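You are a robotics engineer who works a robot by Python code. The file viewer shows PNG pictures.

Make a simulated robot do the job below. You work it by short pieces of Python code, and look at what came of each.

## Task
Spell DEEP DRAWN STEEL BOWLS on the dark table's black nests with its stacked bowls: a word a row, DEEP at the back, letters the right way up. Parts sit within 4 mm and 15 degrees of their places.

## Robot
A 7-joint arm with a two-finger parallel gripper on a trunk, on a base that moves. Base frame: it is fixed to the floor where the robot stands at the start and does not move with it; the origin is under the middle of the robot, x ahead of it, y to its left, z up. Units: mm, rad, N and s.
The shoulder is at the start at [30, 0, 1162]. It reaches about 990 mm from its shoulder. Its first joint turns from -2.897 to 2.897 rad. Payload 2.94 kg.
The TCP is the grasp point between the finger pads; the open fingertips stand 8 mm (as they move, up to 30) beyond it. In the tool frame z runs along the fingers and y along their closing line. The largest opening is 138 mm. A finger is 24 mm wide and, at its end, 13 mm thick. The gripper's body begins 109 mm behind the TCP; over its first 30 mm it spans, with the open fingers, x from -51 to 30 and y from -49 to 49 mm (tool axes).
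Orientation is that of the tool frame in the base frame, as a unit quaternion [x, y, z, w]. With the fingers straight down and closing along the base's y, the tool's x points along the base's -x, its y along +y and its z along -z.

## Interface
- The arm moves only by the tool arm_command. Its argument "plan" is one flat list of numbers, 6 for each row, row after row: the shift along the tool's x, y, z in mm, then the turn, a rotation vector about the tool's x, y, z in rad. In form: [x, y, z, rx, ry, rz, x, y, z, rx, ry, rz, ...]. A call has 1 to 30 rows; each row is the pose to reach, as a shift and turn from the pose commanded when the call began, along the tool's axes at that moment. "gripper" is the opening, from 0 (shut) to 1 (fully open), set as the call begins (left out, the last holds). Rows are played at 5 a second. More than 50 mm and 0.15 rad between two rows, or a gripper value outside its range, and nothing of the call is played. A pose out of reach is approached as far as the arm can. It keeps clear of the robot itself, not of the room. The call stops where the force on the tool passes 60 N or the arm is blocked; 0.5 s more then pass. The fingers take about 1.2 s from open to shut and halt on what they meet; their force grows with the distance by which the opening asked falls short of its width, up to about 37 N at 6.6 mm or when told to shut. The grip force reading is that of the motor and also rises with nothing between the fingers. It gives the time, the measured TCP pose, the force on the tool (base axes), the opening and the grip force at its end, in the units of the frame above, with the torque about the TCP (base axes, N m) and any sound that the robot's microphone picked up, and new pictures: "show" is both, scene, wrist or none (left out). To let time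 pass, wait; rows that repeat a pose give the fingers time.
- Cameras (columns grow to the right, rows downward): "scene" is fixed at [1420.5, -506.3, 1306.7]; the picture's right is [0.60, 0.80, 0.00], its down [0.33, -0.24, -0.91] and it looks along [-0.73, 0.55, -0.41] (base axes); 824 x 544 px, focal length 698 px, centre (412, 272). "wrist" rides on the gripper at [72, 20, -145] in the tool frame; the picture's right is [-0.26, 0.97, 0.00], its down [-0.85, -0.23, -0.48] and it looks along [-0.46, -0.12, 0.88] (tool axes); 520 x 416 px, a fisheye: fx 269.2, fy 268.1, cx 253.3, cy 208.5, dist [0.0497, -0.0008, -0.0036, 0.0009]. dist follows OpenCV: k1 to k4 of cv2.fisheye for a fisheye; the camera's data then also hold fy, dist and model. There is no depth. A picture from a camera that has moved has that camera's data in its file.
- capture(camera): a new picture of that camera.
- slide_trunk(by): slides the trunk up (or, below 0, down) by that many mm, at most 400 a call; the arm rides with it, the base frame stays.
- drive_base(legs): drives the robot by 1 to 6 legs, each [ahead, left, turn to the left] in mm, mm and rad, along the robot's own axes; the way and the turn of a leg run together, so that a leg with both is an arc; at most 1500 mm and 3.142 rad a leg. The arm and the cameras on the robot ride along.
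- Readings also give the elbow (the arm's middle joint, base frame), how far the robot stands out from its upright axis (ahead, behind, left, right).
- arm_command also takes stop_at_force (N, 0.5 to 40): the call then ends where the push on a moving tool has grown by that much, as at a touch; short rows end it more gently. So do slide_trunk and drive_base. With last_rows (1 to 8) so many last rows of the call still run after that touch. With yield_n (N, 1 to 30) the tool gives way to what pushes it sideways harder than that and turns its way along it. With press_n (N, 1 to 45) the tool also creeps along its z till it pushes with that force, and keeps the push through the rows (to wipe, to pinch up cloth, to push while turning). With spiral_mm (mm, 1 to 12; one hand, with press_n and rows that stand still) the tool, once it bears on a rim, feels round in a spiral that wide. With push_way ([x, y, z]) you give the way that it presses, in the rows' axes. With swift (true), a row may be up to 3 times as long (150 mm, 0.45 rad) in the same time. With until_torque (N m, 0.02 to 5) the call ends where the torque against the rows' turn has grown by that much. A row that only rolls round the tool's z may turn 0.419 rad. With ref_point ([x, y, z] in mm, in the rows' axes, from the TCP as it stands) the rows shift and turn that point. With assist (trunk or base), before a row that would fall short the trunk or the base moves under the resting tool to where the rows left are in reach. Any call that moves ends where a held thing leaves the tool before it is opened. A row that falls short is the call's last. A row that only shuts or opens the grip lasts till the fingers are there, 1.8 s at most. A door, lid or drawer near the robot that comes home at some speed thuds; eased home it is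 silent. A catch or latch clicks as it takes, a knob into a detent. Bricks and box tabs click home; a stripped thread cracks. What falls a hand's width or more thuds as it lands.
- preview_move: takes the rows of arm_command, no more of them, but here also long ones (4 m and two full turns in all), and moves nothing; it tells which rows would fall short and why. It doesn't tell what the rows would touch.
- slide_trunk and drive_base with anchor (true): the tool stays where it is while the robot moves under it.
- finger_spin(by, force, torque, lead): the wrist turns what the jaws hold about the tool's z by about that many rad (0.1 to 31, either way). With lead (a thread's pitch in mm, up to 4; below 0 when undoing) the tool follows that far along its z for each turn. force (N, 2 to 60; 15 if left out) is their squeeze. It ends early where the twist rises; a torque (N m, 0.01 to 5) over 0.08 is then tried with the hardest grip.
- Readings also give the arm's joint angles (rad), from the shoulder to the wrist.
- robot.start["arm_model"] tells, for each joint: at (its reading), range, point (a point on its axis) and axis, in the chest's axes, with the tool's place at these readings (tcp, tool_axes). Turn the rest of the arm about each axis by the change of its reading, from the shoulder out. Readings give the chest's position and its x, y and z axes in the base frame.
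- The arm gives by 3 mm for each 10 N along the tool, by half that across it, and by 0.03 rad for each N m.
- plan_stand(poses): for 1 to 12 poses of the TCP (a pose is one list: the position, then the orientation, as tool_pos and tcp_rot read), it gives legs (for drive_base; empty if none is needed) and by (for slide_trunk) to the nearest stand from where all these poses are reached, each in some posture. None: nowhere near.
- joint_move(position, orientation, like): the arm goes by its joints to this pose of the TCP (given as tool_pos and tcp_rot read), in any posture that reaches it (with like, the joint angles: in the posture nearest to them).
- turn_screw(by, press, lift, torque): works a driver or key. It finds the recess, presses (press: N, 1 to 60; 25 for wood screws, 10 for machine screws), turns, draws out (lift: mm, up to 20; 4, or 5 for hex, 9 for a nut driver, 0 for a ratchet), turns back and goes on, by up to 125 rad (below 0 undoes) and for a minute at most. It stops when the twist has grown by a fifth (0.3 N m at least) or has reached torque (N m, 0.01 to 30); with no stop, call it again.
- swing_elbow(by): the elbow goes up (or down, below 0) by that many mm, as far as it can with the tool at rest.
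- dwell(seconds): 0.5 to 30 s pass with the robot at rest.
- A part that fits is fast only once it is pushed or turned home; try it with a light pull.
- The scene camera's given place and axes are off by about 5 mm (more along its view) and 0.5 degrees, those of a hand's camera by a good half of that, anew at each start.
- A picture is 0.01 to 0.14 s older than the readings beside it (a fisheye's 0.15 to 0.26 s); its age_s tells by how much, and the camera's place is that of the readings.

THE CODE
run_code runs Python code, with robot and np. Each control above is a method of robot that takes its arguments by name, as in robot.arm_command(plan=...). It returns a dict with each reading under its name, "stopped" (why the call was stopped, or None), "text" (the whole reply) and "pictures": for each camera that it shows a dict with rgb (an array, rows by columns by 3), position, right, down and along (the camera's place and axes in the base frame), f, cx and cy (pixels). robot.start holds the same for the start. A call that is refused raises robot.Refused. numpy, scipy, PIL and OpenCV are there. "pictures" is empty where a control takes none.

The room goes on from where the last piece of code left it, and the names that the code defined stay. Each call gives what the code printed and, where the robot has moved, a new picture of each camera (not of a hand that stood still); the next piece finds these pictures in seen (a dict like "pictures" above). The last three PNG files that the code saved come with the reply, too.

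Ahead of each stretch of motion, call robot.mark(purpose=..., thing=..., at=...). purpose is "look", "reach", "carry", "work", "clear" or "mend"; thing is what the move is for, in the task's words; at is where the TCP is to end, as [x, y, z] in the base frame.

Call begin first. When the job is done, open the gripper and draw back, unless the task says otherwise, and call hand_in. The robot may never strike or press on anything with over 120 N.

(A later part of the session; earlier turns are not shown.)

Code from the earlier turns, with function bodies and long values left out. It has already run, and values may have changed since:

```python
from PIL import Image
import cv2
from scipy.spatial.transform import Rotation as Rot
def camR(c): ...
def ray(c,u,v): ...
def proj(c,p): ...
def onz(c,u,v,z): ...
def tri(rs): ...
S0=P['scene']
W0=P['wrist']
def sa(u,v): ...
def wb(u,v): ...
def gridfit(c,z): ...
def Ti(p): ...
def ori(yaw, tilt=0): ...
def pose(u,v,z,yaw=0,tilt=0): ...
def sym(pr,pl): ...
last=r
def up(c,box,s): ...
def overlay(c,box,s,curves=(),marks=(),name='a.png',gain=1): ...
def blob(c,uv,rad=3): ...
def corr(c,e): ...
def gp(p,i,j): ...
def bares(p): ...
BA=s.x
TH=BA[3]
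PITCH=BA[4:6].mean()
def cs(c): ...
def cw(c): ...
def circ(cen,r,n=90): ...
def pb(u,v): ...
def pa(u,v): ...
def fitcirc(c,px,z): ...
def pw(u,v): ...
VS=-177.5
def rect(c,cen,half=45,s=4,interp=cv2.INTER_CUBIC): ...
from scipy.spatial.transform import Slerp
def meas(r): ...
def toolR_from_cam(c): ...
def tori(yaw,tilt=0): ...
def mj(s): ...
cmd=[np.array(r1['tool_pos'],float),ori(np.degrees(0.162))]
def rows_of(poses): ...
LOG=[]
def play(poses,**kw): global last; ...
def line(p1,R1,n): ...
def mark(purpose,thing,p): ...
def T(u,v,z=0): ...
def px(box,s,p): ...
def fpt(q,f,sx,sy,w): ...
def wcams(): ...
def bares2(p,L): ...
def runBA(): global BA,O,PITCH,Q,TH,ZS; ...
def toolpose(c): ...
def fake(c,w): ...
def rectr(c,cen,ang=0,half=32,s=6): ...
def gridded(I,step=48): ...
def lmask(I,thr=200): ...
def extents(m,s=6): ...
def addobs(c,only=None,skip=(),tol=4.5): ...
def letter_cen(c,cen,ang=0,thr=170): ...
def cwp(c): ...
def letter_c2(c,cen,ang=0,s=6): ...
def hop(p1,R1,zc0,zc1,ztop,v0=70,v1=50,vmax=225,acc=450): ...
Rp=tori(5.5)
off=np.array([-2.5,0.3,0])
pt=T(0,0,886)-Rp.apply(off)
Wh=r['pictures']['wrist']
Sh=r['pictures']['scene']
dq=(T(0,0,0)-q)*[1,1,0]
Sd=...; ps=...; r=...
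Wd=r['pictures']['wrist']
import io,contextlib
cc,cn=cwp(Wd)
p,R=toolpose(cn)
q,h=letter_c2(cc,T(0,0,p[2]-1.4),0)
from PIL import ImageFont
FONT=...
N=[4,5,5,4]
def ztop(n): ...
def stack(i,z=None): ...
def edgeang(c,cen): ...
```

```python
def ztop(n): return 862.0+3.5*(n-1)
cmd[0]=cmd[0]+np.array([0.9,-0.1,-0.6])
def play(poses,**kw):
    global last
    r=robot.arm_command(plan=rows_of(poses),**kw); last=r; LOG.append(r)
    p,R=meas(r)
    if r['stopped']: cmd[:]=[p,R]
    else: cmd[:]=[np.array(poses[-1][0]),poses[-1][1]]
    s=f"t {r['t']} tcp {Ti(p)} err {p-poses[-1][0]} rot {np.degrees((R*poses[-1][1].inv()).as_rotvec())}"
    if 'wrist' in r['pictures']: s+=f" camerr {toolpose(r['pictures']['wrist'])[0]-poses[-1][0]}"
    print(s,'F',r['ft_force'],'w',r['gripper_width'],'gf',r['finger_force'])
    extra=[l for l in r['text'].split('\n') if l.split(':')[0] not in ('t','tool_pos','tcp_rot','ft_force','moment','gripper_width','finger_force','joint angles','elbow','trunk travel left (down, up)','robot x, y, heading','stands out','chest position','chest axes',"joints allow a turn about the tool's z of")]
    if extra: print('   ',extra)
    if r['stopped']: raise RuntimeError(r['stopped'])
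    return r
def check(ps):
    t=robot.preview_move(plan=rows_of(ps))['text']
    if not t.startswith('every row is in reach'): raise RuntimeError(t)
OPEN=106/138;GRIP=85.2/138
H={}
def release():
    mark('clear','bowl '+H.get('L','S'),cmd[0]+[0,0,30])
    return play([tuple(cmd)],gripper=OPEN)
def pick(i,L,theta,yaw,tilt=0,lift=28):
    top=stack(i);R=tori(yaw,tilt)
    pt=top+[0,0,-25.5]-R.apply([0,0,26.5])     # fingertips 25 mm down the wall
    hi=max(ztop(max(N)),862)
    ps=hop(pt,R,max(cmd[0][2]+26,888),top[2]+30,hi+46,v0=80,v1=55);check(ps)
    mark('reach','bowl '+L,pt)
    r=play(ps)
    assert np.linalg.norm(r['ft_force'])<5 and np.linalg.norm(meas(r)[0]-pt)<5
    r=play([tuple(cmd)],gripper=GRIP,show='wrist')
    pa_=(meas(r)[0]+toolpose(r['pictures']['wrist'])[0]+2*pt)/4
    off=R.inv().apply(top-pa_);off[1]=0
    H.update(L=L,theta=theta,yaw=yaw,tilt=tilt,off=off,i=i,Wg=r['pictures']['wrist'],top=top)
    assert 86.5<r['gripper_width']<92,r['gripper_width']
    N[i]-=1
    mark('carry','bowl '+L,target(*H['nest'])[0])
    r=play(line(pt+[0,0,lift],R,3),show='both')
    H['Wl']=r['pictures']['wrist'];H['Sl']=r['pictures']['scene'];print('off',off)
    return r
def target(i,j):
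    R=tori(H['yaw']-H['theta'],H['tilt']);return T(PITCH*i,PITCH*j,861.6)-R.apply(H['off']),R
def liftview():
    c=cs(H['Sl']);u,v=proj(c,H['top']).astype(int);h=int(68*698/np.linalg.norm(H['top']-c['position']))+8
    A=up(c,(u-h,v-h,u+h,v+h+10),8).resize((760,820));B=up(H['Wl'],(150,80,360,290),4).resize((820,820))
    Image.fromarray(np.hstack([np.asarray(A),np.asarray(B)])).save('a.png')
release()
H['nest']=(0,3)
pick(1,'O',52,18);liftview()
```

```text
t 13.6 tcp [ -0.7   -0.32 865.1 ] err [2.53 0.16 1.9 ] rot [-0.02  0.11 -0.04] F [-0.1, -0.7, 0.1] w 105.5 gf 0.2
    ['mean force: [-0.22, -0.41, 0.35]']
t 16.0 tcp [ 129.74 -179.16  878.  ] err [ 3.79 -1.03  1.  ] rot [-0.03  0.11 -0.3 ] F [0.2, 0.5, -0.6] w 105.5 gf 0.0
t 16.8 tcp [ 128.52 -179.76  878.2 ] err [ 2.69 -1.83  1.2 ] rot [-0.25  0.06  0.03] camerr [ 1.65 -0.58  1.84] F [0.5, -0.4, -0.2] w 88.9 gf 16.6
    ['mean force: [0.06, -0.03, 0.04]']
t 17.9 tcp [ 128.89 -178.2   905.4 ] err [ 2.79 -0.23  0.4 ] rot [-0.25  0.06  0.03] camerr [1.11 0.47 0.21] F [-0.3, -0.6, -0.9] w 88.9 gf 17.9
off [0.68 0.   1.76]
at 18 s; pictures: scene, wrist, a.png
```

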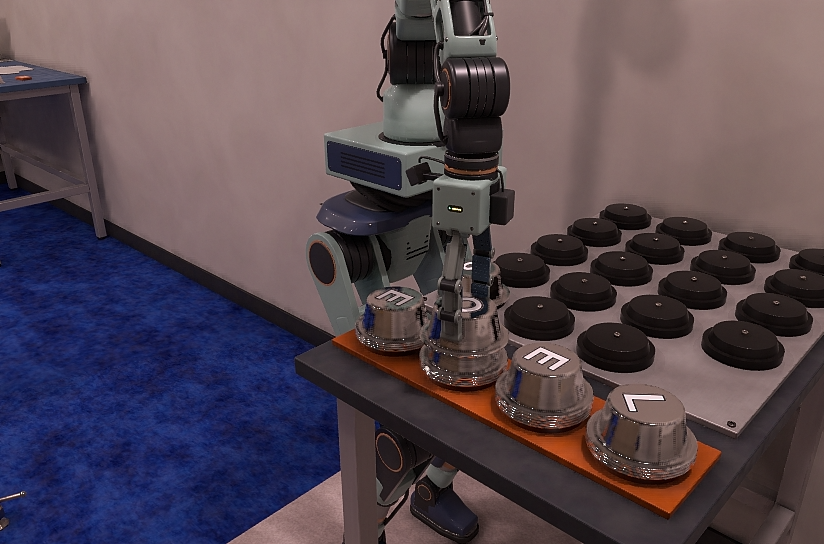

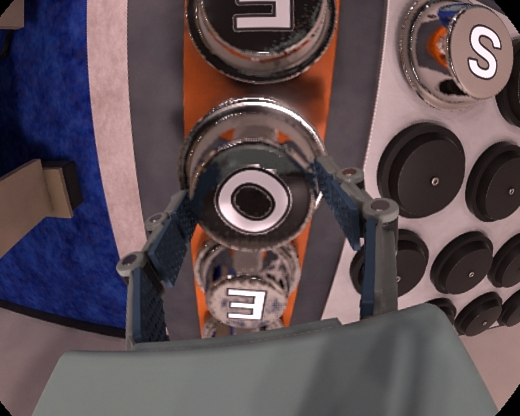

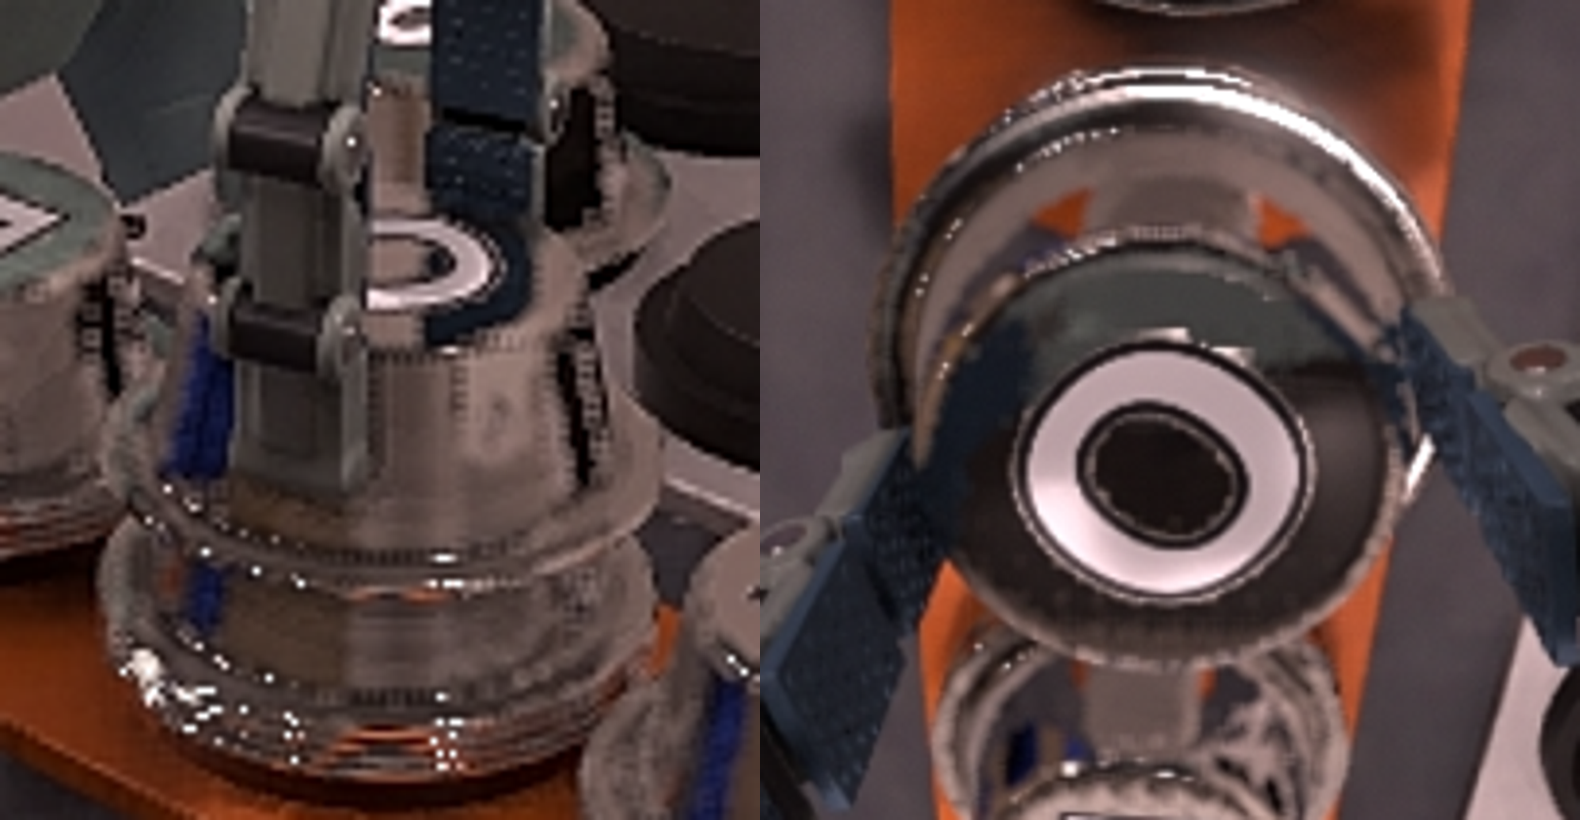

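```python
p,R=toolpose(H['Wl']);q,h=letter_c2(cw(H['Wl']),p+R.apply([0,0,1.7]),52);print('in hand',R.inv().apply(q-p),h)
print(edgeang(cw(H['Wl']),q),[edgeang(cw(H['Wl']),stack(i)) for i in (2,)])
cmd[0]=cmd[0]+np.array([1.3,-0.2,0.7])
def place():
    pt,R=target(*H['nest']);oz=pt[2]-861.6
    hi=max(ztop(max(N)),862)
    zc0=H['top'][2]+oz+44
    ps=hop(pt,R,zc0,862+43+oz+2,max(hi+43+oz+16,zc0+16),v0=130,v1=35);check(ps)
    r=play(ps,show='both')
    H['Wp']=r['pictures']['wrist'];H['Sp']=r['pictures']['scene']
    e=toolpose(H['Wp'])[0]-pt
    ok=np.linalg.norm(r['ft_force'])<9 and abs(e[2])<3 and np.hypot(*e[:2])<3.5 and abs(r['gripper_width']-88.8)<2.5
    return ok
print(place())
def seatview(name='b.png'):
    i,j=H['nest'];c=cs(H['Sp']);cen=T(PITCH*i,PITCH*j,845);u,v=proj(c,cen).astype(int);h=int(75*698/np.linalg.norm(cen-c['position']))+6
    overlay(c,(u-h,v-h,u+h,v+h),max(4,int(400/h)),[circ(T(PITCH*i,PITCH*j,862),38,50),circ(T(PITCH*i,PITCH*j,819),58,60)],gain=1.3,name=name)
seatview()
```

```text
in hand [ 1.29 -0.11  1.7 ] 17.503723163999876
-39.5 [-1.6]
t 21.9 tcp [  1.93 378.   864.7 ] err [1.38 0.07 1.34] rot [0.07 0.34 0.14] camerr [-1.35 -0.33  1.01] F [-0.8, 0.4, 1.1] w 88.9 gf 17.1
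True
at 22 s; pictures: scene, wrist, b.png
```

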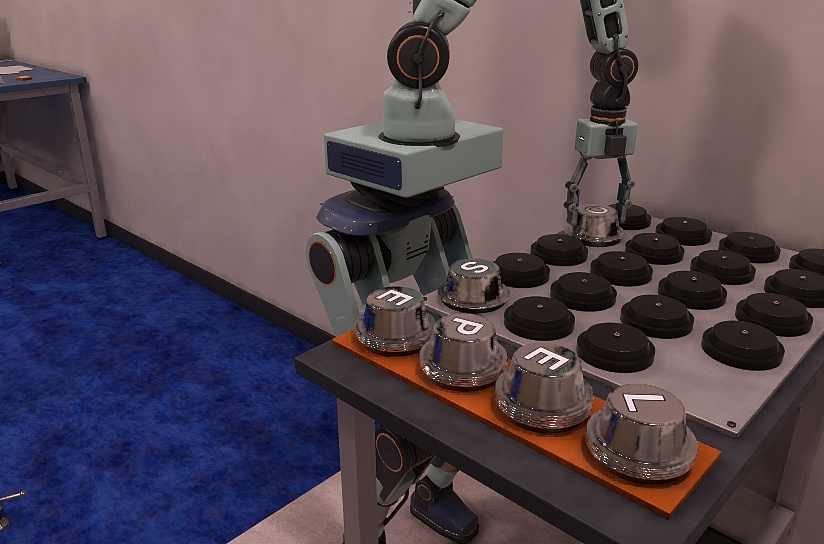

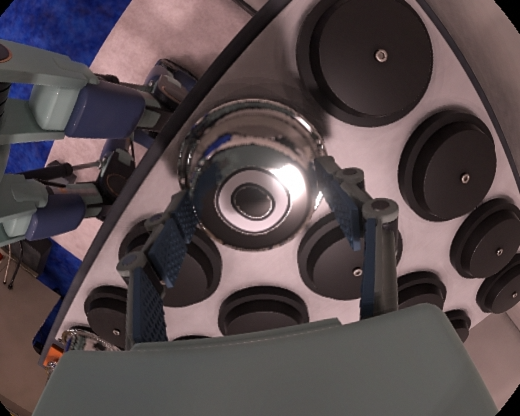

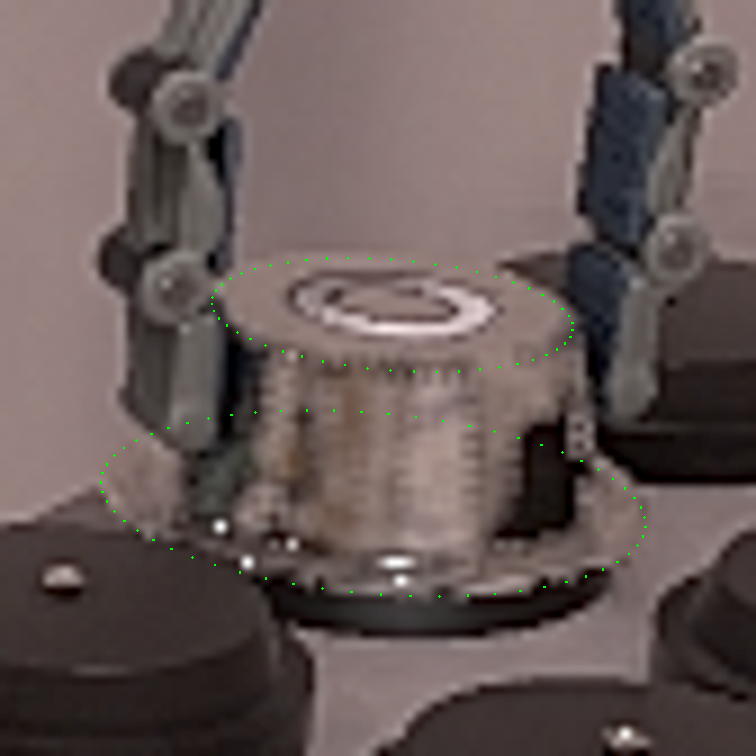

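```python
def quiet():
    with contextlib.redirect_stdout(io.StringIO()): runBA()
    print('grid',BA[:3],round(np.degrees(TH),2),BA[4:6])
print(addobs(H['Wp'],only=[(0,4),(1,4),(2,4),(1,3),(0,1)]));quiet()
def tops(S,name='c.png',angs=None):
    c=cs(S);idx=[i for i in range(4) if N[i]>0];A=[edgeang(c,stack(i)) for i in idx];print('edge angles',dict(zip(idx,A)))
    if angs: A=[angs.get(i,a) for i,a in zip(idx,A)]
    Image.fromarray(np.vstack([np.hstack([gridded(rectr(c,stack(i),a*k,s=5),40) for i,a in zip(idx,A)]) for k in (0,1)])).save(name)
tops(H['Sp'])
release()
H['nest']=(3,3)
pick(2,'E',-2,-10);liftview()
```

```text
[((0, 4), array([-4.1, -0. ])), ((1, 4), array([-3.3, -1.1])), ((2, 4), array([-2.3, -1.2])), ((1, 3), array([-2.8, -1.9])), ((0, 1), array([-1. , -2.2]))]
grid [668.48 175.37 836.78] 9.91 [126.01 126.05]
edge angles {0: 4.4, 1: 15.4, 2: -2.0, 3: 40.2}
t 23.1 tcp [  1.41 378.22 863.9 ] err [ 0.08 -0.03  0.54] rot [-0.04  0.36 -0.22] F [1.9, -0.5, -0.2] w 106.5 gf 0.1
    ['mean force: [-0.21, 0.03, 1.61]']
t 27.3 tcp [ 252.14 -179.23  877.4 ] err [ 0.37 -1.69  0.4 ] rot [ 0.11  0.23 -0.37] F [0.2, -0.4, 0.2] w 106.5 gf 0.1
t 28.3 tcp [ 252.27 -179.05  877.6 ] err [ 0.47 -1.49  0.6 ] rot [ 0.    0.23 -0.02] camerr [-1.14 -1.85 -0.56] F [-0.6, 0.5, -0.1] w 89.6 gf 21.2
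    ['mean force: [0.18, 0.47, -0.21]']
t 29.4 tcp [ 251.67 -178.43  903.1 ] err [-0.23 -0.99 -1.9 ] rot [ 0.    0.23 -0.02] camerr [-0.88 -1.42 -1.59] F [0.2, -0.6, -0.9] w 89.6 gf 20.8
off [-0.17  0.    1.01]
at 29 s; pictures: scene, wrist, c.png, a.png
```

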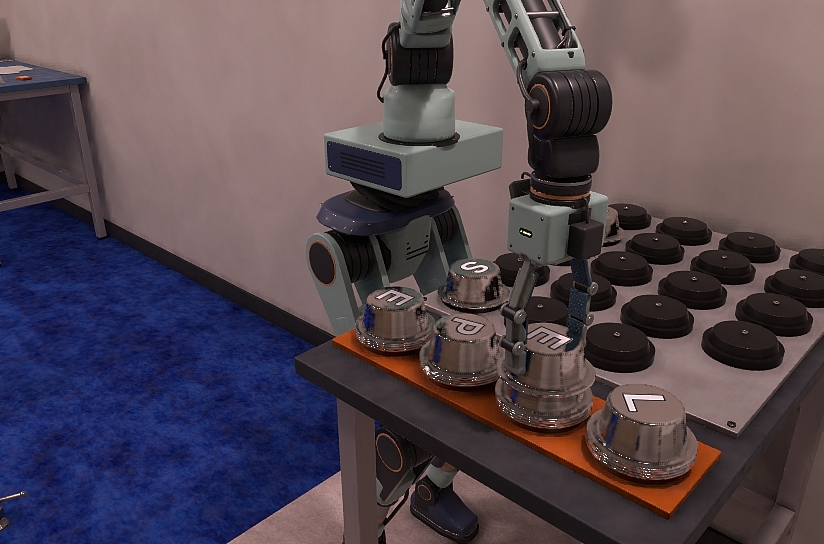

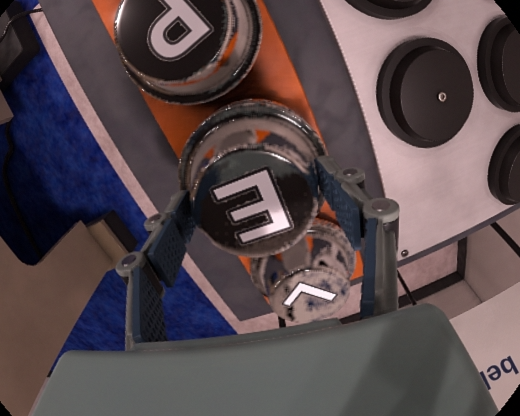

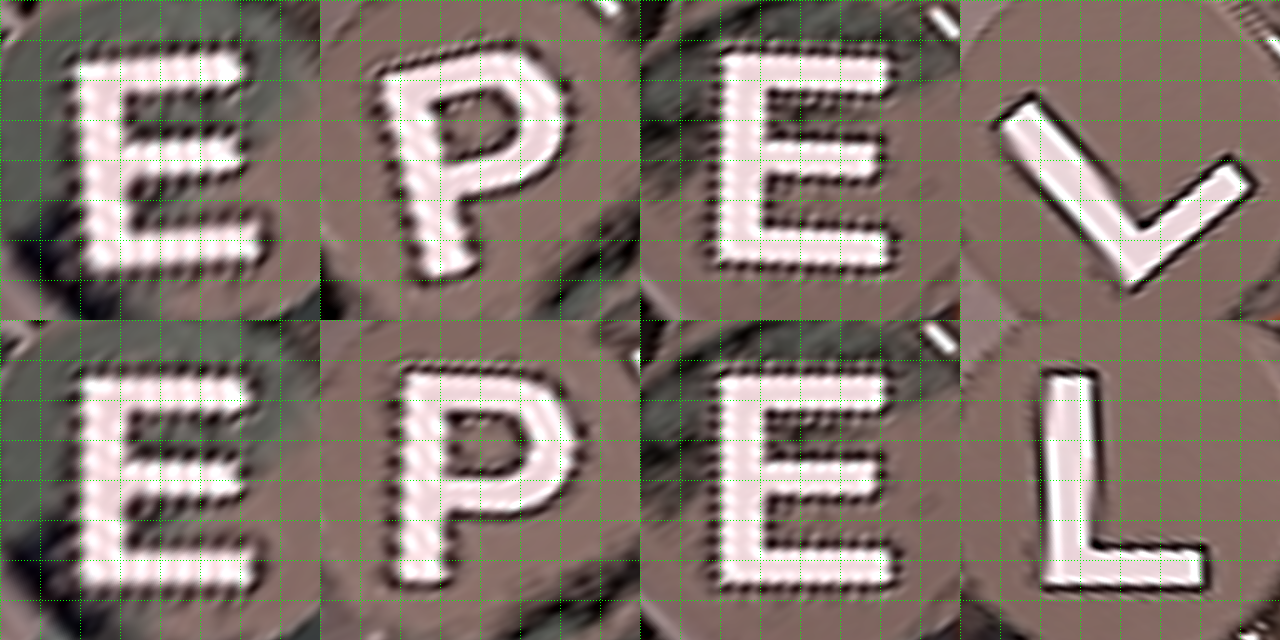

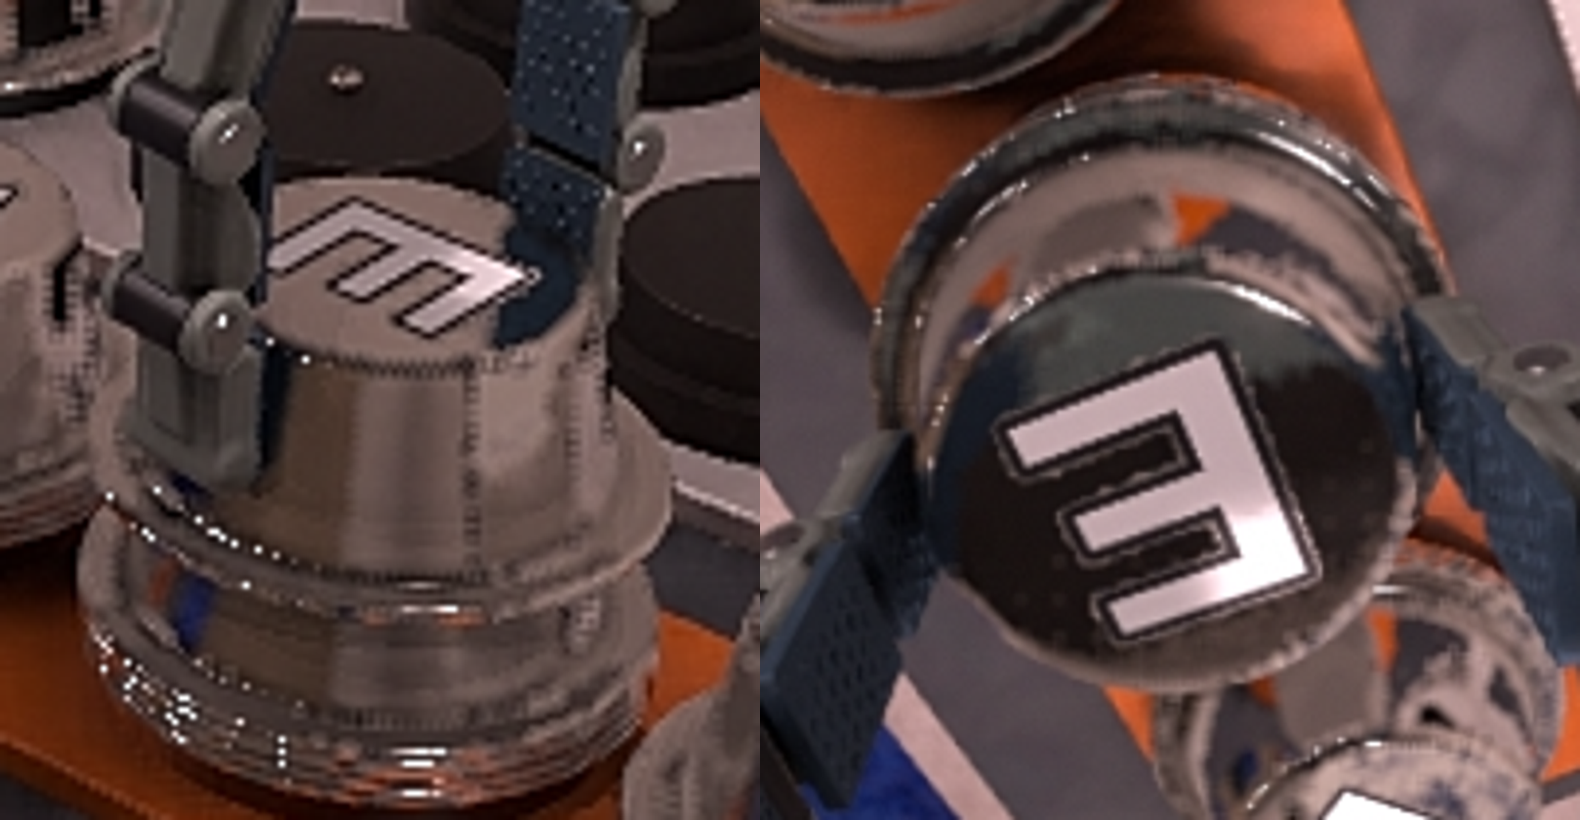

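```python
def inhand(apply=True):
    W=H['Wl'];p,R=toolpose(W);c=cw(W)
    oz=H['top'][2]-(toolpose(H['Wg'])[0][2])   # top above TCP
    if H['tilt']==0:
        oz=0.5*oz+0.5*(-1.5+(last['gripper_width']-88.85)/0.35)
    cen=p+R.apply(H['off']);cen[2]=p[2]+oz
    I=rectr(c,cen,H['theta'],half=30).min(2).astype(float)
    m=I>min(np.percentile(I,85)*0.72,125)
    m=cv2.morphologyEx(m.astype(np.uint8),cv2.MORPH_OPEN,np.ones((13,13),np.uint8))
    n,lab,st,ce=cv2.connectedComponentsWithStats(m)
    ks=[k for k in range(1,n) if 200<st[k,3]<285]
    if not ks: print('no letter mask');return
    k=max(ks,key=lambda k:st[k,4]);a=-(st[k,1]+st[k,3]/2-180)/6
    t=TH+np.radians(H['theta']);upv=np.array([np.cos(t),np.sin(t),0]);ex=R.apply([1,0,0])*[1,1,0];ex/=np.linalg.norm(ex)
    q=cen+ex*a/(upv@ex);off=R.inv().apply(q-p);off[1]=0
    print('letter h',round(st[k,3]/6,1),'off',off,'was',H['off'],'edge',edgeang(c,q))
    if apply and np.linalg.norm(off-H['off'])<4.5: H['off']=off
inhand()
print(place());seatview();tops(H['Sp'])
```

```text
letter h 41.8 off [-1.93  0.   -0.11] was [-0.17  0.    1.01] edge -2.0
t 33.5 tcp [374.72 377.89 863.3 ] err [-1.36 -0.72  1.81] rot [ 0.11  0.   -0.07] camerr [-0.59 -0.19  0.95] F [-0.1, 0.2, 3.2] w 89.6 gf 20.7
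True
edge angles {0: 4.4, 1: 15.2, 2: -42.3, 3: 40.1}
at 34 s; pictures: scene, wrist, b.png, c.png
```

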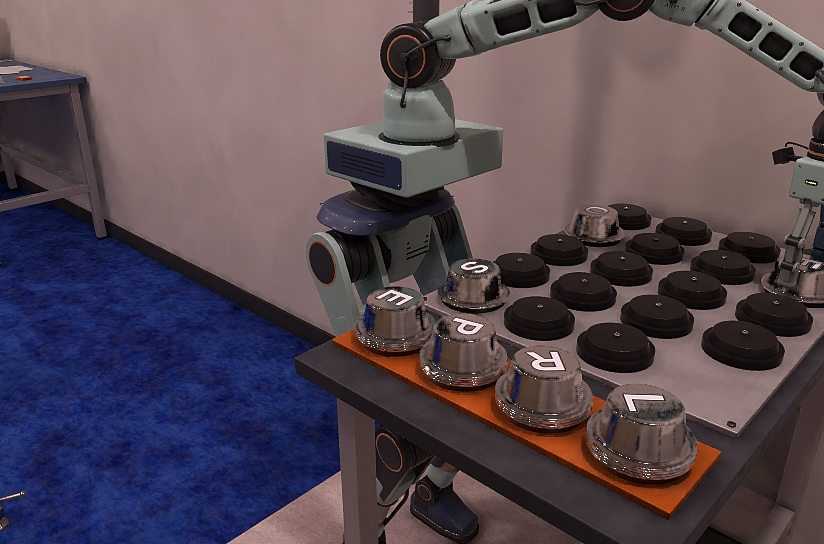

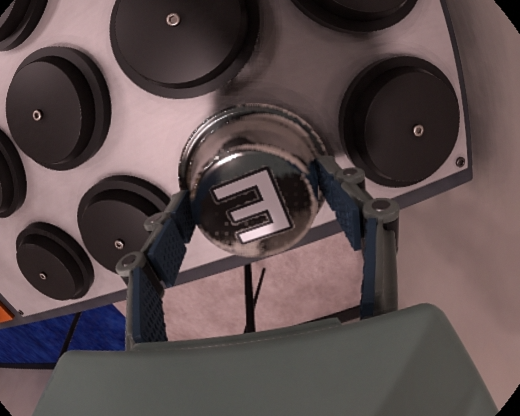

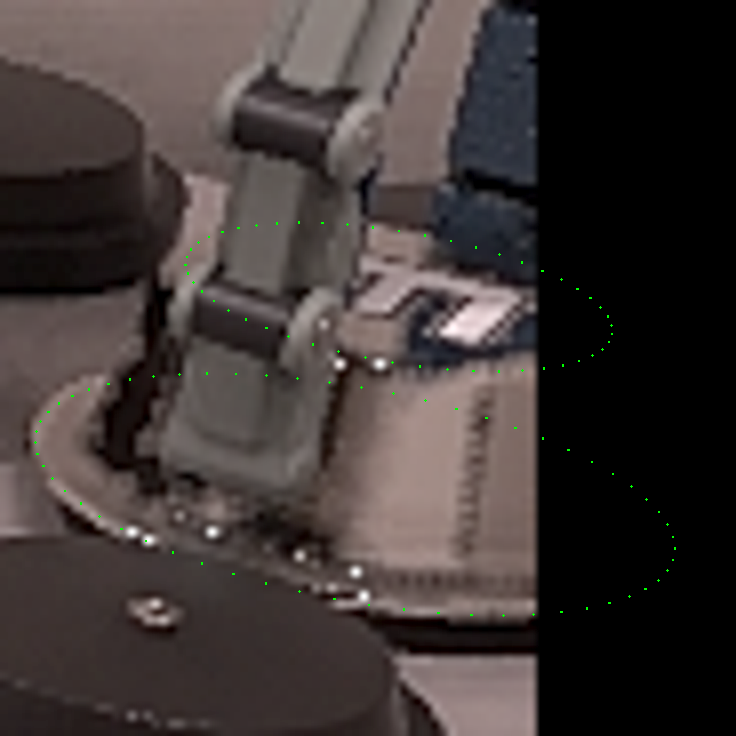

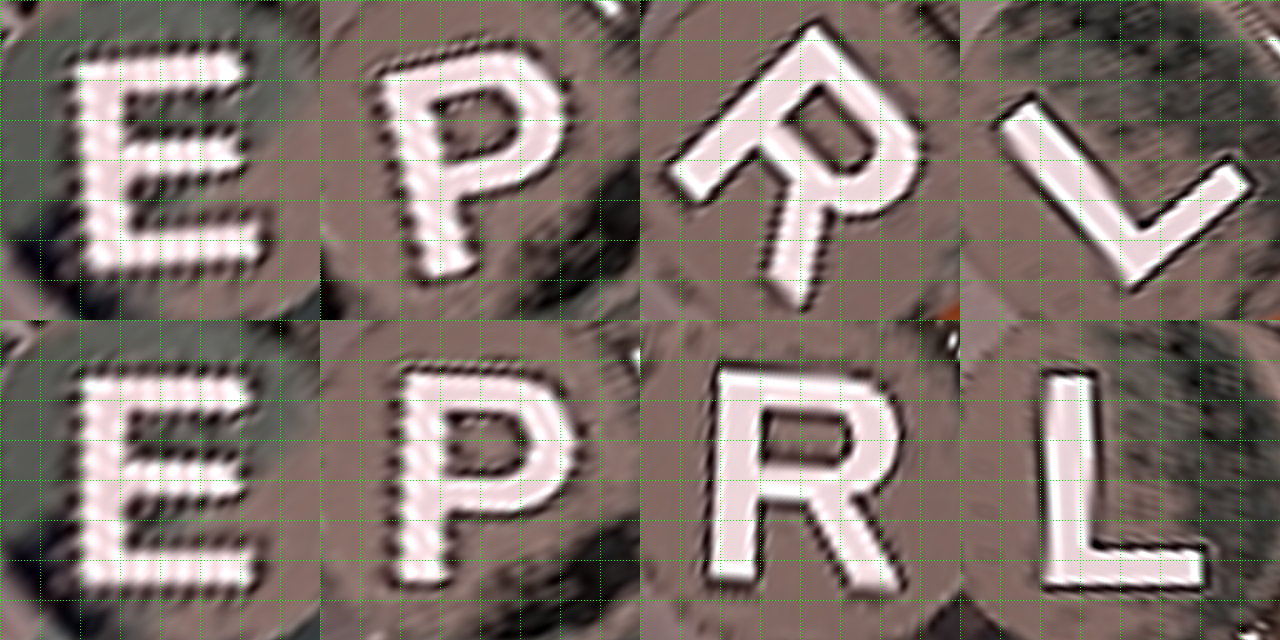

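```python
print(addobs(H['Wp'],only=[(2,3),(2,2),(3,2),(3,1),(3,4)]));quiet()
print('wall base',[Ti(onz(cw(W0),*wb(*p),0)) for p in [(1082,60),(1130,220),(1150,400)]],[Ti(onz(cs(S0),*p,0)) for p in [(140,258),(230,305)]])
print('table left edge',Ti(onz(cw(H['Wp']),472,178,800)),Ti(onz(cw(H['Wp']),445,15,800)))
release()
H['nest']=(2,3)
pick(2,'R',-45.5,-22);liftview();inhand()
```

```text
[((2, 3), array([0.1, 0.4])), ((2, 2), array([ 0.3, -0.3])), ((3, 2), array([-0.2, -0.7])), ((3, 1), array([-0.1, -0.2])), ((3, 4), array([-1.2, -0.7]))]
grid [668.37 175.42 836.68] 9.91 [125.96 126.05]
wall base [array([-383.  ,  584.06,    0.  ]), array([-28.83, 604.7 ,   0.  ]), array([409.19, 589.44,   0.  ])] [array([-2475.96,   550.7 ,     0.  ]), array([-1719.09,   563.35,     0.  ])]
table left edge [462.03 581.54 800.  ] [304.43 576.78 800.  ]
t 34.3 tcp [375.27 378.55 860.8 ] err [-1.06  0.08 -0.69] rot [ 0.11  0.   -0.07] F [-0.7, -0.2, 0.0] w 106.1 gf 0.1
    ['mean force: [0.14, -0.04, 0.87]']
t 38.4 tcp [ 253.69 -178.54  872.2 ] err [ 1.83 -0.73 -1.3 ] rot [ 0.24  0.09 -0.2 ] F [0.3, 0.2, -1.2] w 106.1 gf 0.0
t 39.4 tcp [ 253.69 -178.54  872.3 ] err [ 1.83 -0.73 -1.2 ] rot [ 0.24  0.09 -0.2 ] camerr [-1.13 -1.2  -0.42] F [-0.4, 0.2, -0.2] w 90.2 gf 22.0
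    ['mean force: [0.06, -0.07, 0.2]']
t 40.5 tcp [ 251.76 -177.99  900.5 ] err [-0.17 -0.53 -1.  ] rot [ 0.11 -0.01  0.03] camerr [-0.63 -0.8  -0.35] F [-0.4, 0.0, -0.2] w 84.9 gf 0.2
off [0.27 0.   0.59]
letter h 36.7 off [8.25 0.   6.69] was [0.27 0.   0.59] edge -42.6
at 41 s; pictures: scene, wrist, a.png
```

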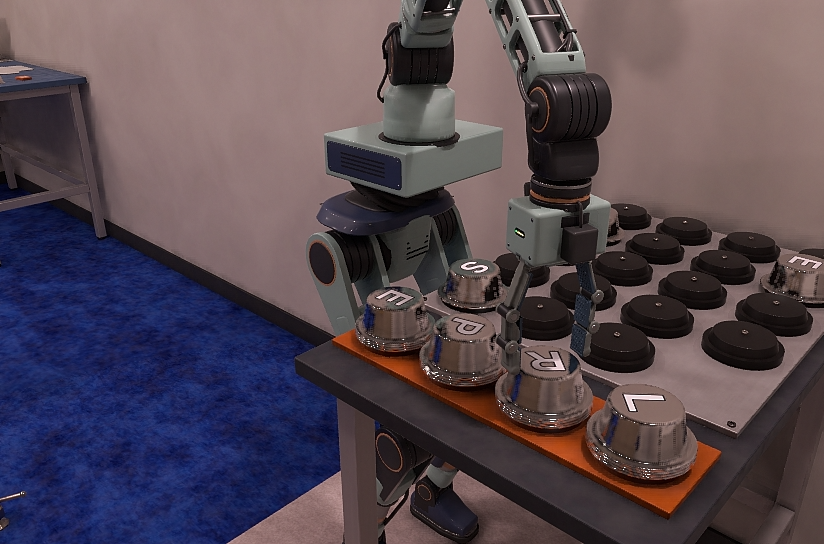

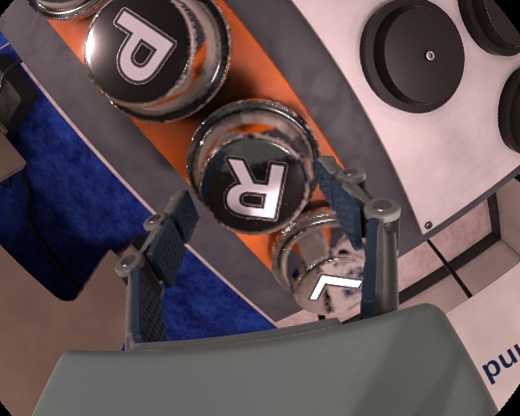

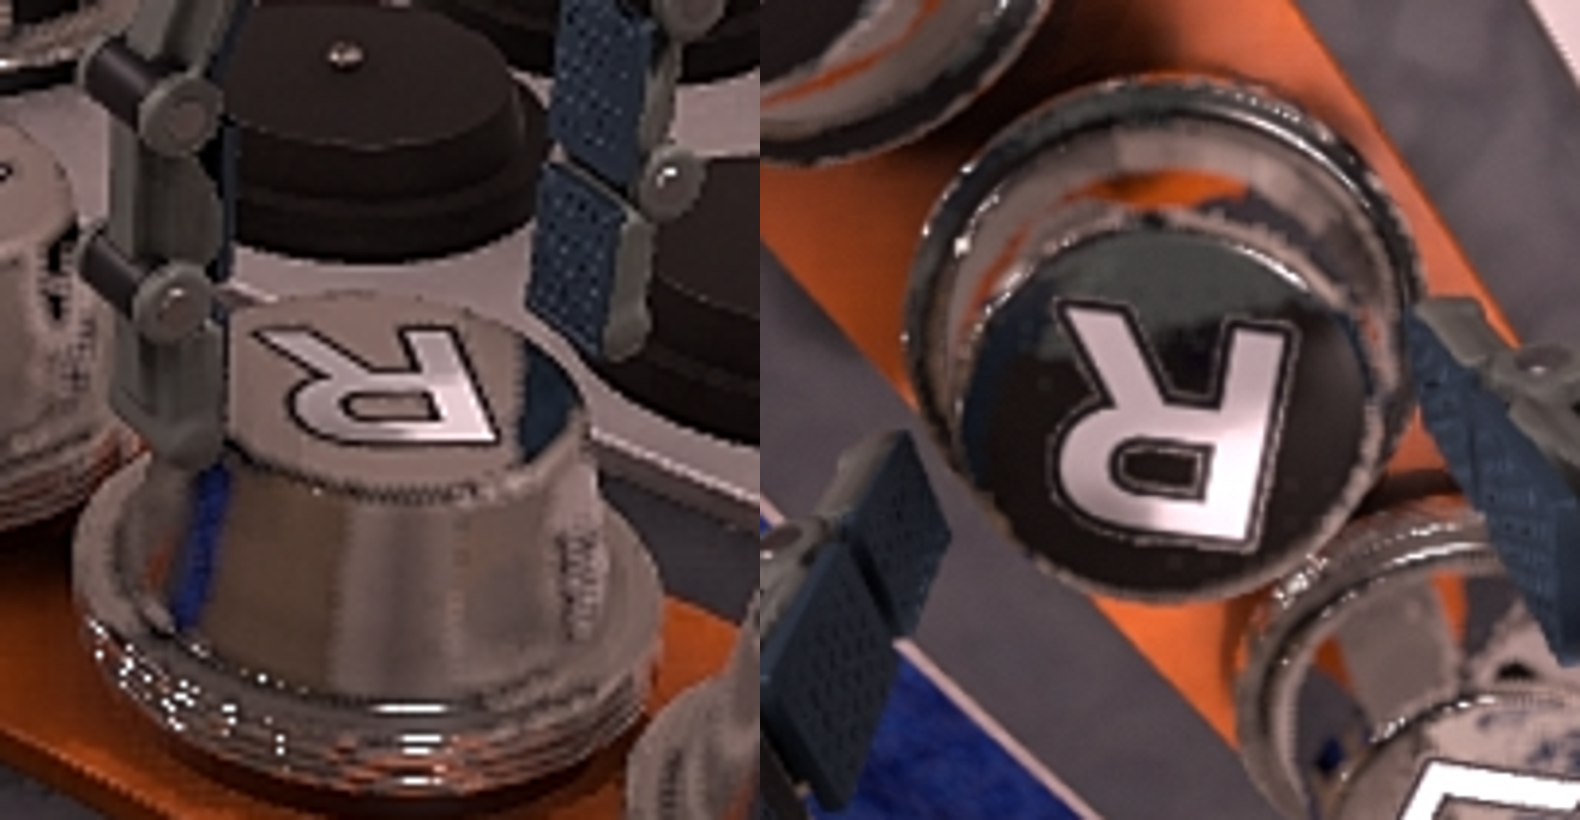

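```python
N[2]+=1
for S in (H['Sp'],H['Sl']):
    print(edgeang(cs(S),stack(2)),Ti(letter_c2(cs(S),stack(2),-45)[0]))
print(LOG[-1]['text']);print(LOG[-2]['text'])
A=up(H['Sp'],(485,335,605,445),7);B=up(H['Sl'],(485,335,605,445),7)
Image.fromarray(np.hstack([np.asarray(A),np.asarray(B)])).save('a.png')
up(H['Wg'],(110,80,410,290),4).save('b.png')
```

```text
-42.3 [ 253.62 -178.82  872.5 ]
-43.4 [ 254.36 -177.75  872.5 ]
t: 40.5
tool_pos: [947.0, 43.4, 900.5]
tcp_rot: [0.105, 0.994, 0.001, 0.0]
ft_force: [-0.4, 0.0, -0.2]
moment: [0.01, 0.01, -0.01]
gripper_width: 84.9
finger_force: 0.2
joint angles: [0.634, 0.84, 0.133, 1.459, -0.127, 0.853, -0.084]
elbow: [673.9, 130.8, 1377.4]
joints allow a turn about the tool's z of: [3.84, -3.491]
trunk travel left (down, up): [-383.0, 71.0]
robot x, y, heading: [387.3, 254.7, 0.162]
stands out: [575.0, 283.0, 283.0, 362.0]
chest position: [385.4, 252.8, 1161.8]
chest axes: [[0.9868, 0.1618, 0.0], [-0.1618, 0.9868, 0.0], [0.0, 0.0, 1.0]]
t: 39.4
tool_pos: [949.0, 43.2, 872.3]
tcp_rot: [0.107, 0.994, 0.002, -0.001]
ft_force: [-0.4, 0.2, -0.2]
mean force: [0.06, -0.07, 0.2]
moment: [-0.03, -0.01, -0.01]
gripper_width: 90.2
finger_force: 22.0
joint angles: [0.63, 0.89, 0.129, 1.456, -0.136, 0.808, -0.079]
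elbow: [687.5, 123.3, 1363.8]
joints allow a turn about the tool's z of: [3.84, -3.491]
trunk travel left (down, up): [-383.0, 71.0]
robot x, y, heading: [387.3, 254.7, 0.162]
stands out: [575.0, 283.0, 283.0, 364.0]
chest position: [385.3, 252.8, 1161.8]
chest axes: [[0.9868, 0.1618, 0.0], [-0.1618, 0.9868, 0.0], [0.0, 0.0, 1.0]]
at 41 s; pictures: a.png, b.png
```

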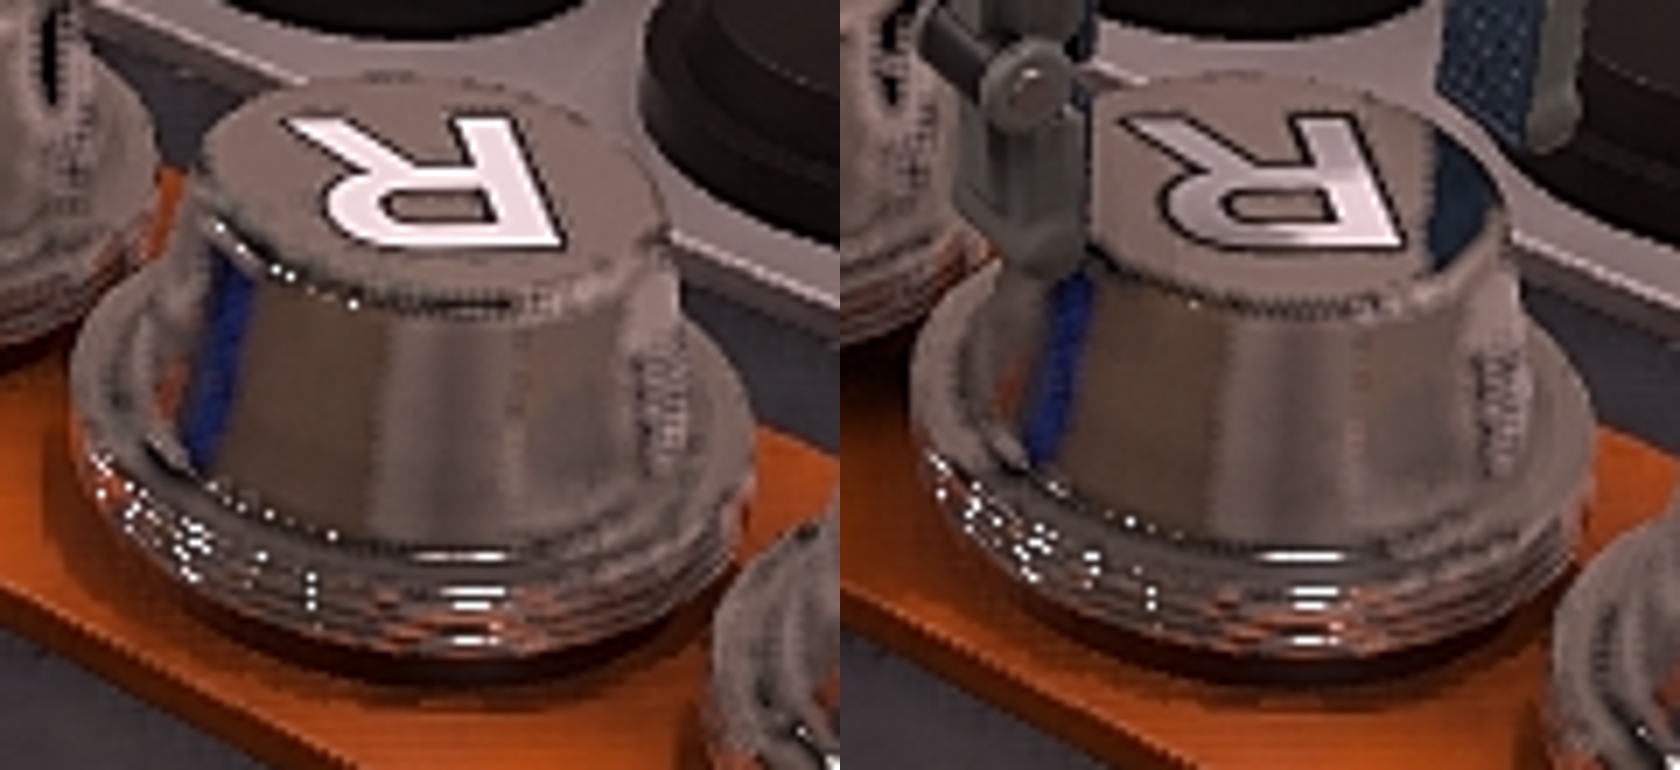

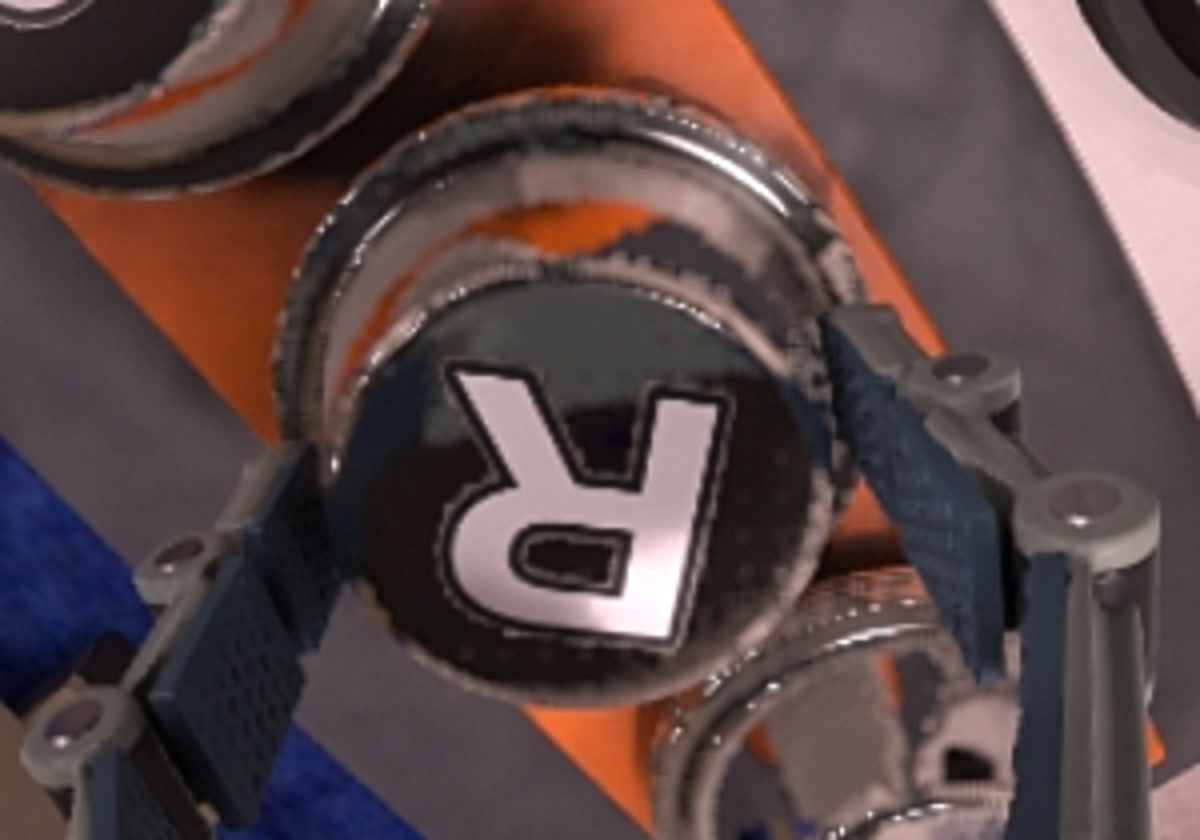

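```python
pg=cmd[0]-[0,0,28]
mark('mend','bowl R',pg)
r=play(line(pg,cmd[1],5),gripper=102/138)
r=play([tuple(cmd)],gripper=78/138,show='wrist');H['Wg']=r['pictures']['wrist']
r=play([(pg+[0,0,z],cmd[1]) for z in (1,2,3)],show='both');print(r['moment'])
up(r['pictures']['scene'],(485,325,605,445),7).save('a.png')
```

```text
t 42.0 tcp [ 254.07 -178.09  872.6 ] err [ 2.13 -0.23 -0.9 ] rot [0.13 0.1  0.03] F [-0.1, 0.2, -0.3] w 101.9 gf 0.1
t 42.7 tcp [ 251.89 -177.81  874.5 ] err [-0.07 -0.33  1.  ] rot [ 0.11 -0.01  0.03] camerr [-0.33 -0.34  1.38] F [0.0, -0.3, 1.2] w 89.3 gf 36.9
    ['mean force: [-0.09, -0.35, 0.8]']
t 43.5 tcp [ 253.13 -177.12  876.7 ] err [1.03 0.57 0.2 ] rot [0.13 0.1  0.03] camerr [-0.16 -1.35  0.4 ] F [0.8, 0.7, 0.3] w 89.3 gf 37.5
[0.03, 0.02, -0.04]
at 44 s; pictures: scene, wrist, a.png
```

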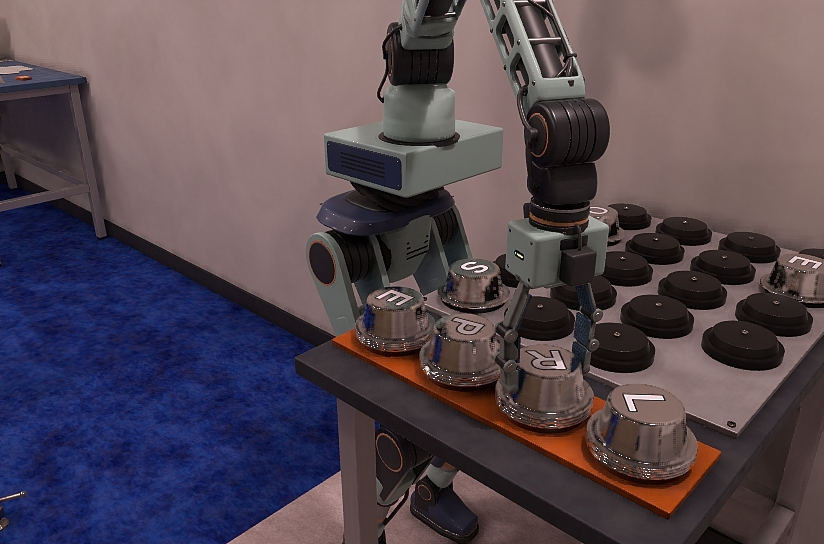

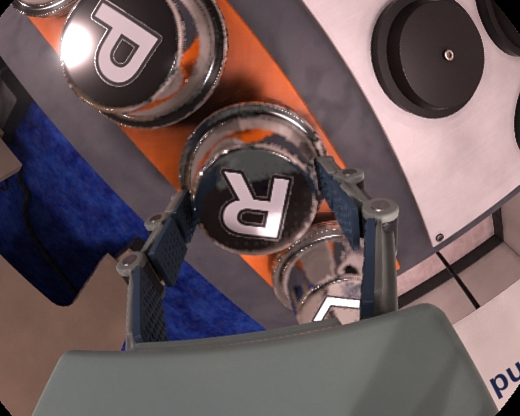

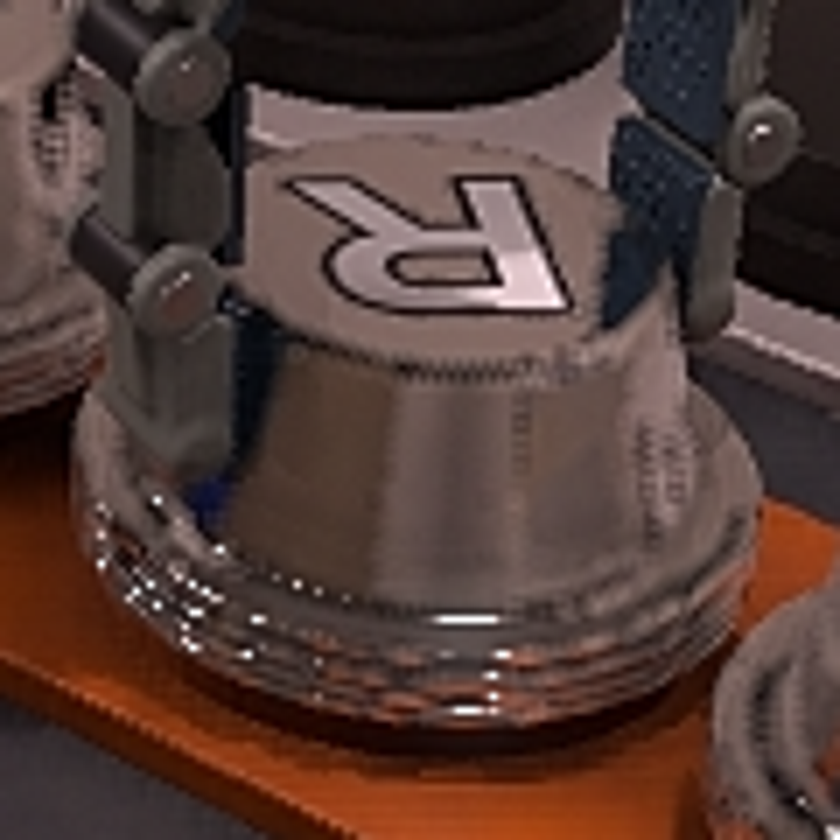

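```python
try:
    r=play([(pg+[0,0,z],cmd[1]) for z in (5,8,12,16,20,24,28)],stop_at_force=6,show='both')
except RuntimeError as e: print(e);r=last
print(r['moment'])
H['Wl']=r['pictures']['wrist'];H['Sl']=r['pictures']['scene'];liftview()
```

```text
t 45.3 tcp [ 253.12 -177.73  901.1 ] err [ 1.13 -0.03 -0.4 ] rot [0.13 0.1  0.03] camerr [-0.1  -0.66 -0.47] F [-0.6, -0.4, -1.3] w 89.3 gf 36.9
[0.03, -0.01, -0.01]
at 45 s; pictures: scene, wrist, a.png
```

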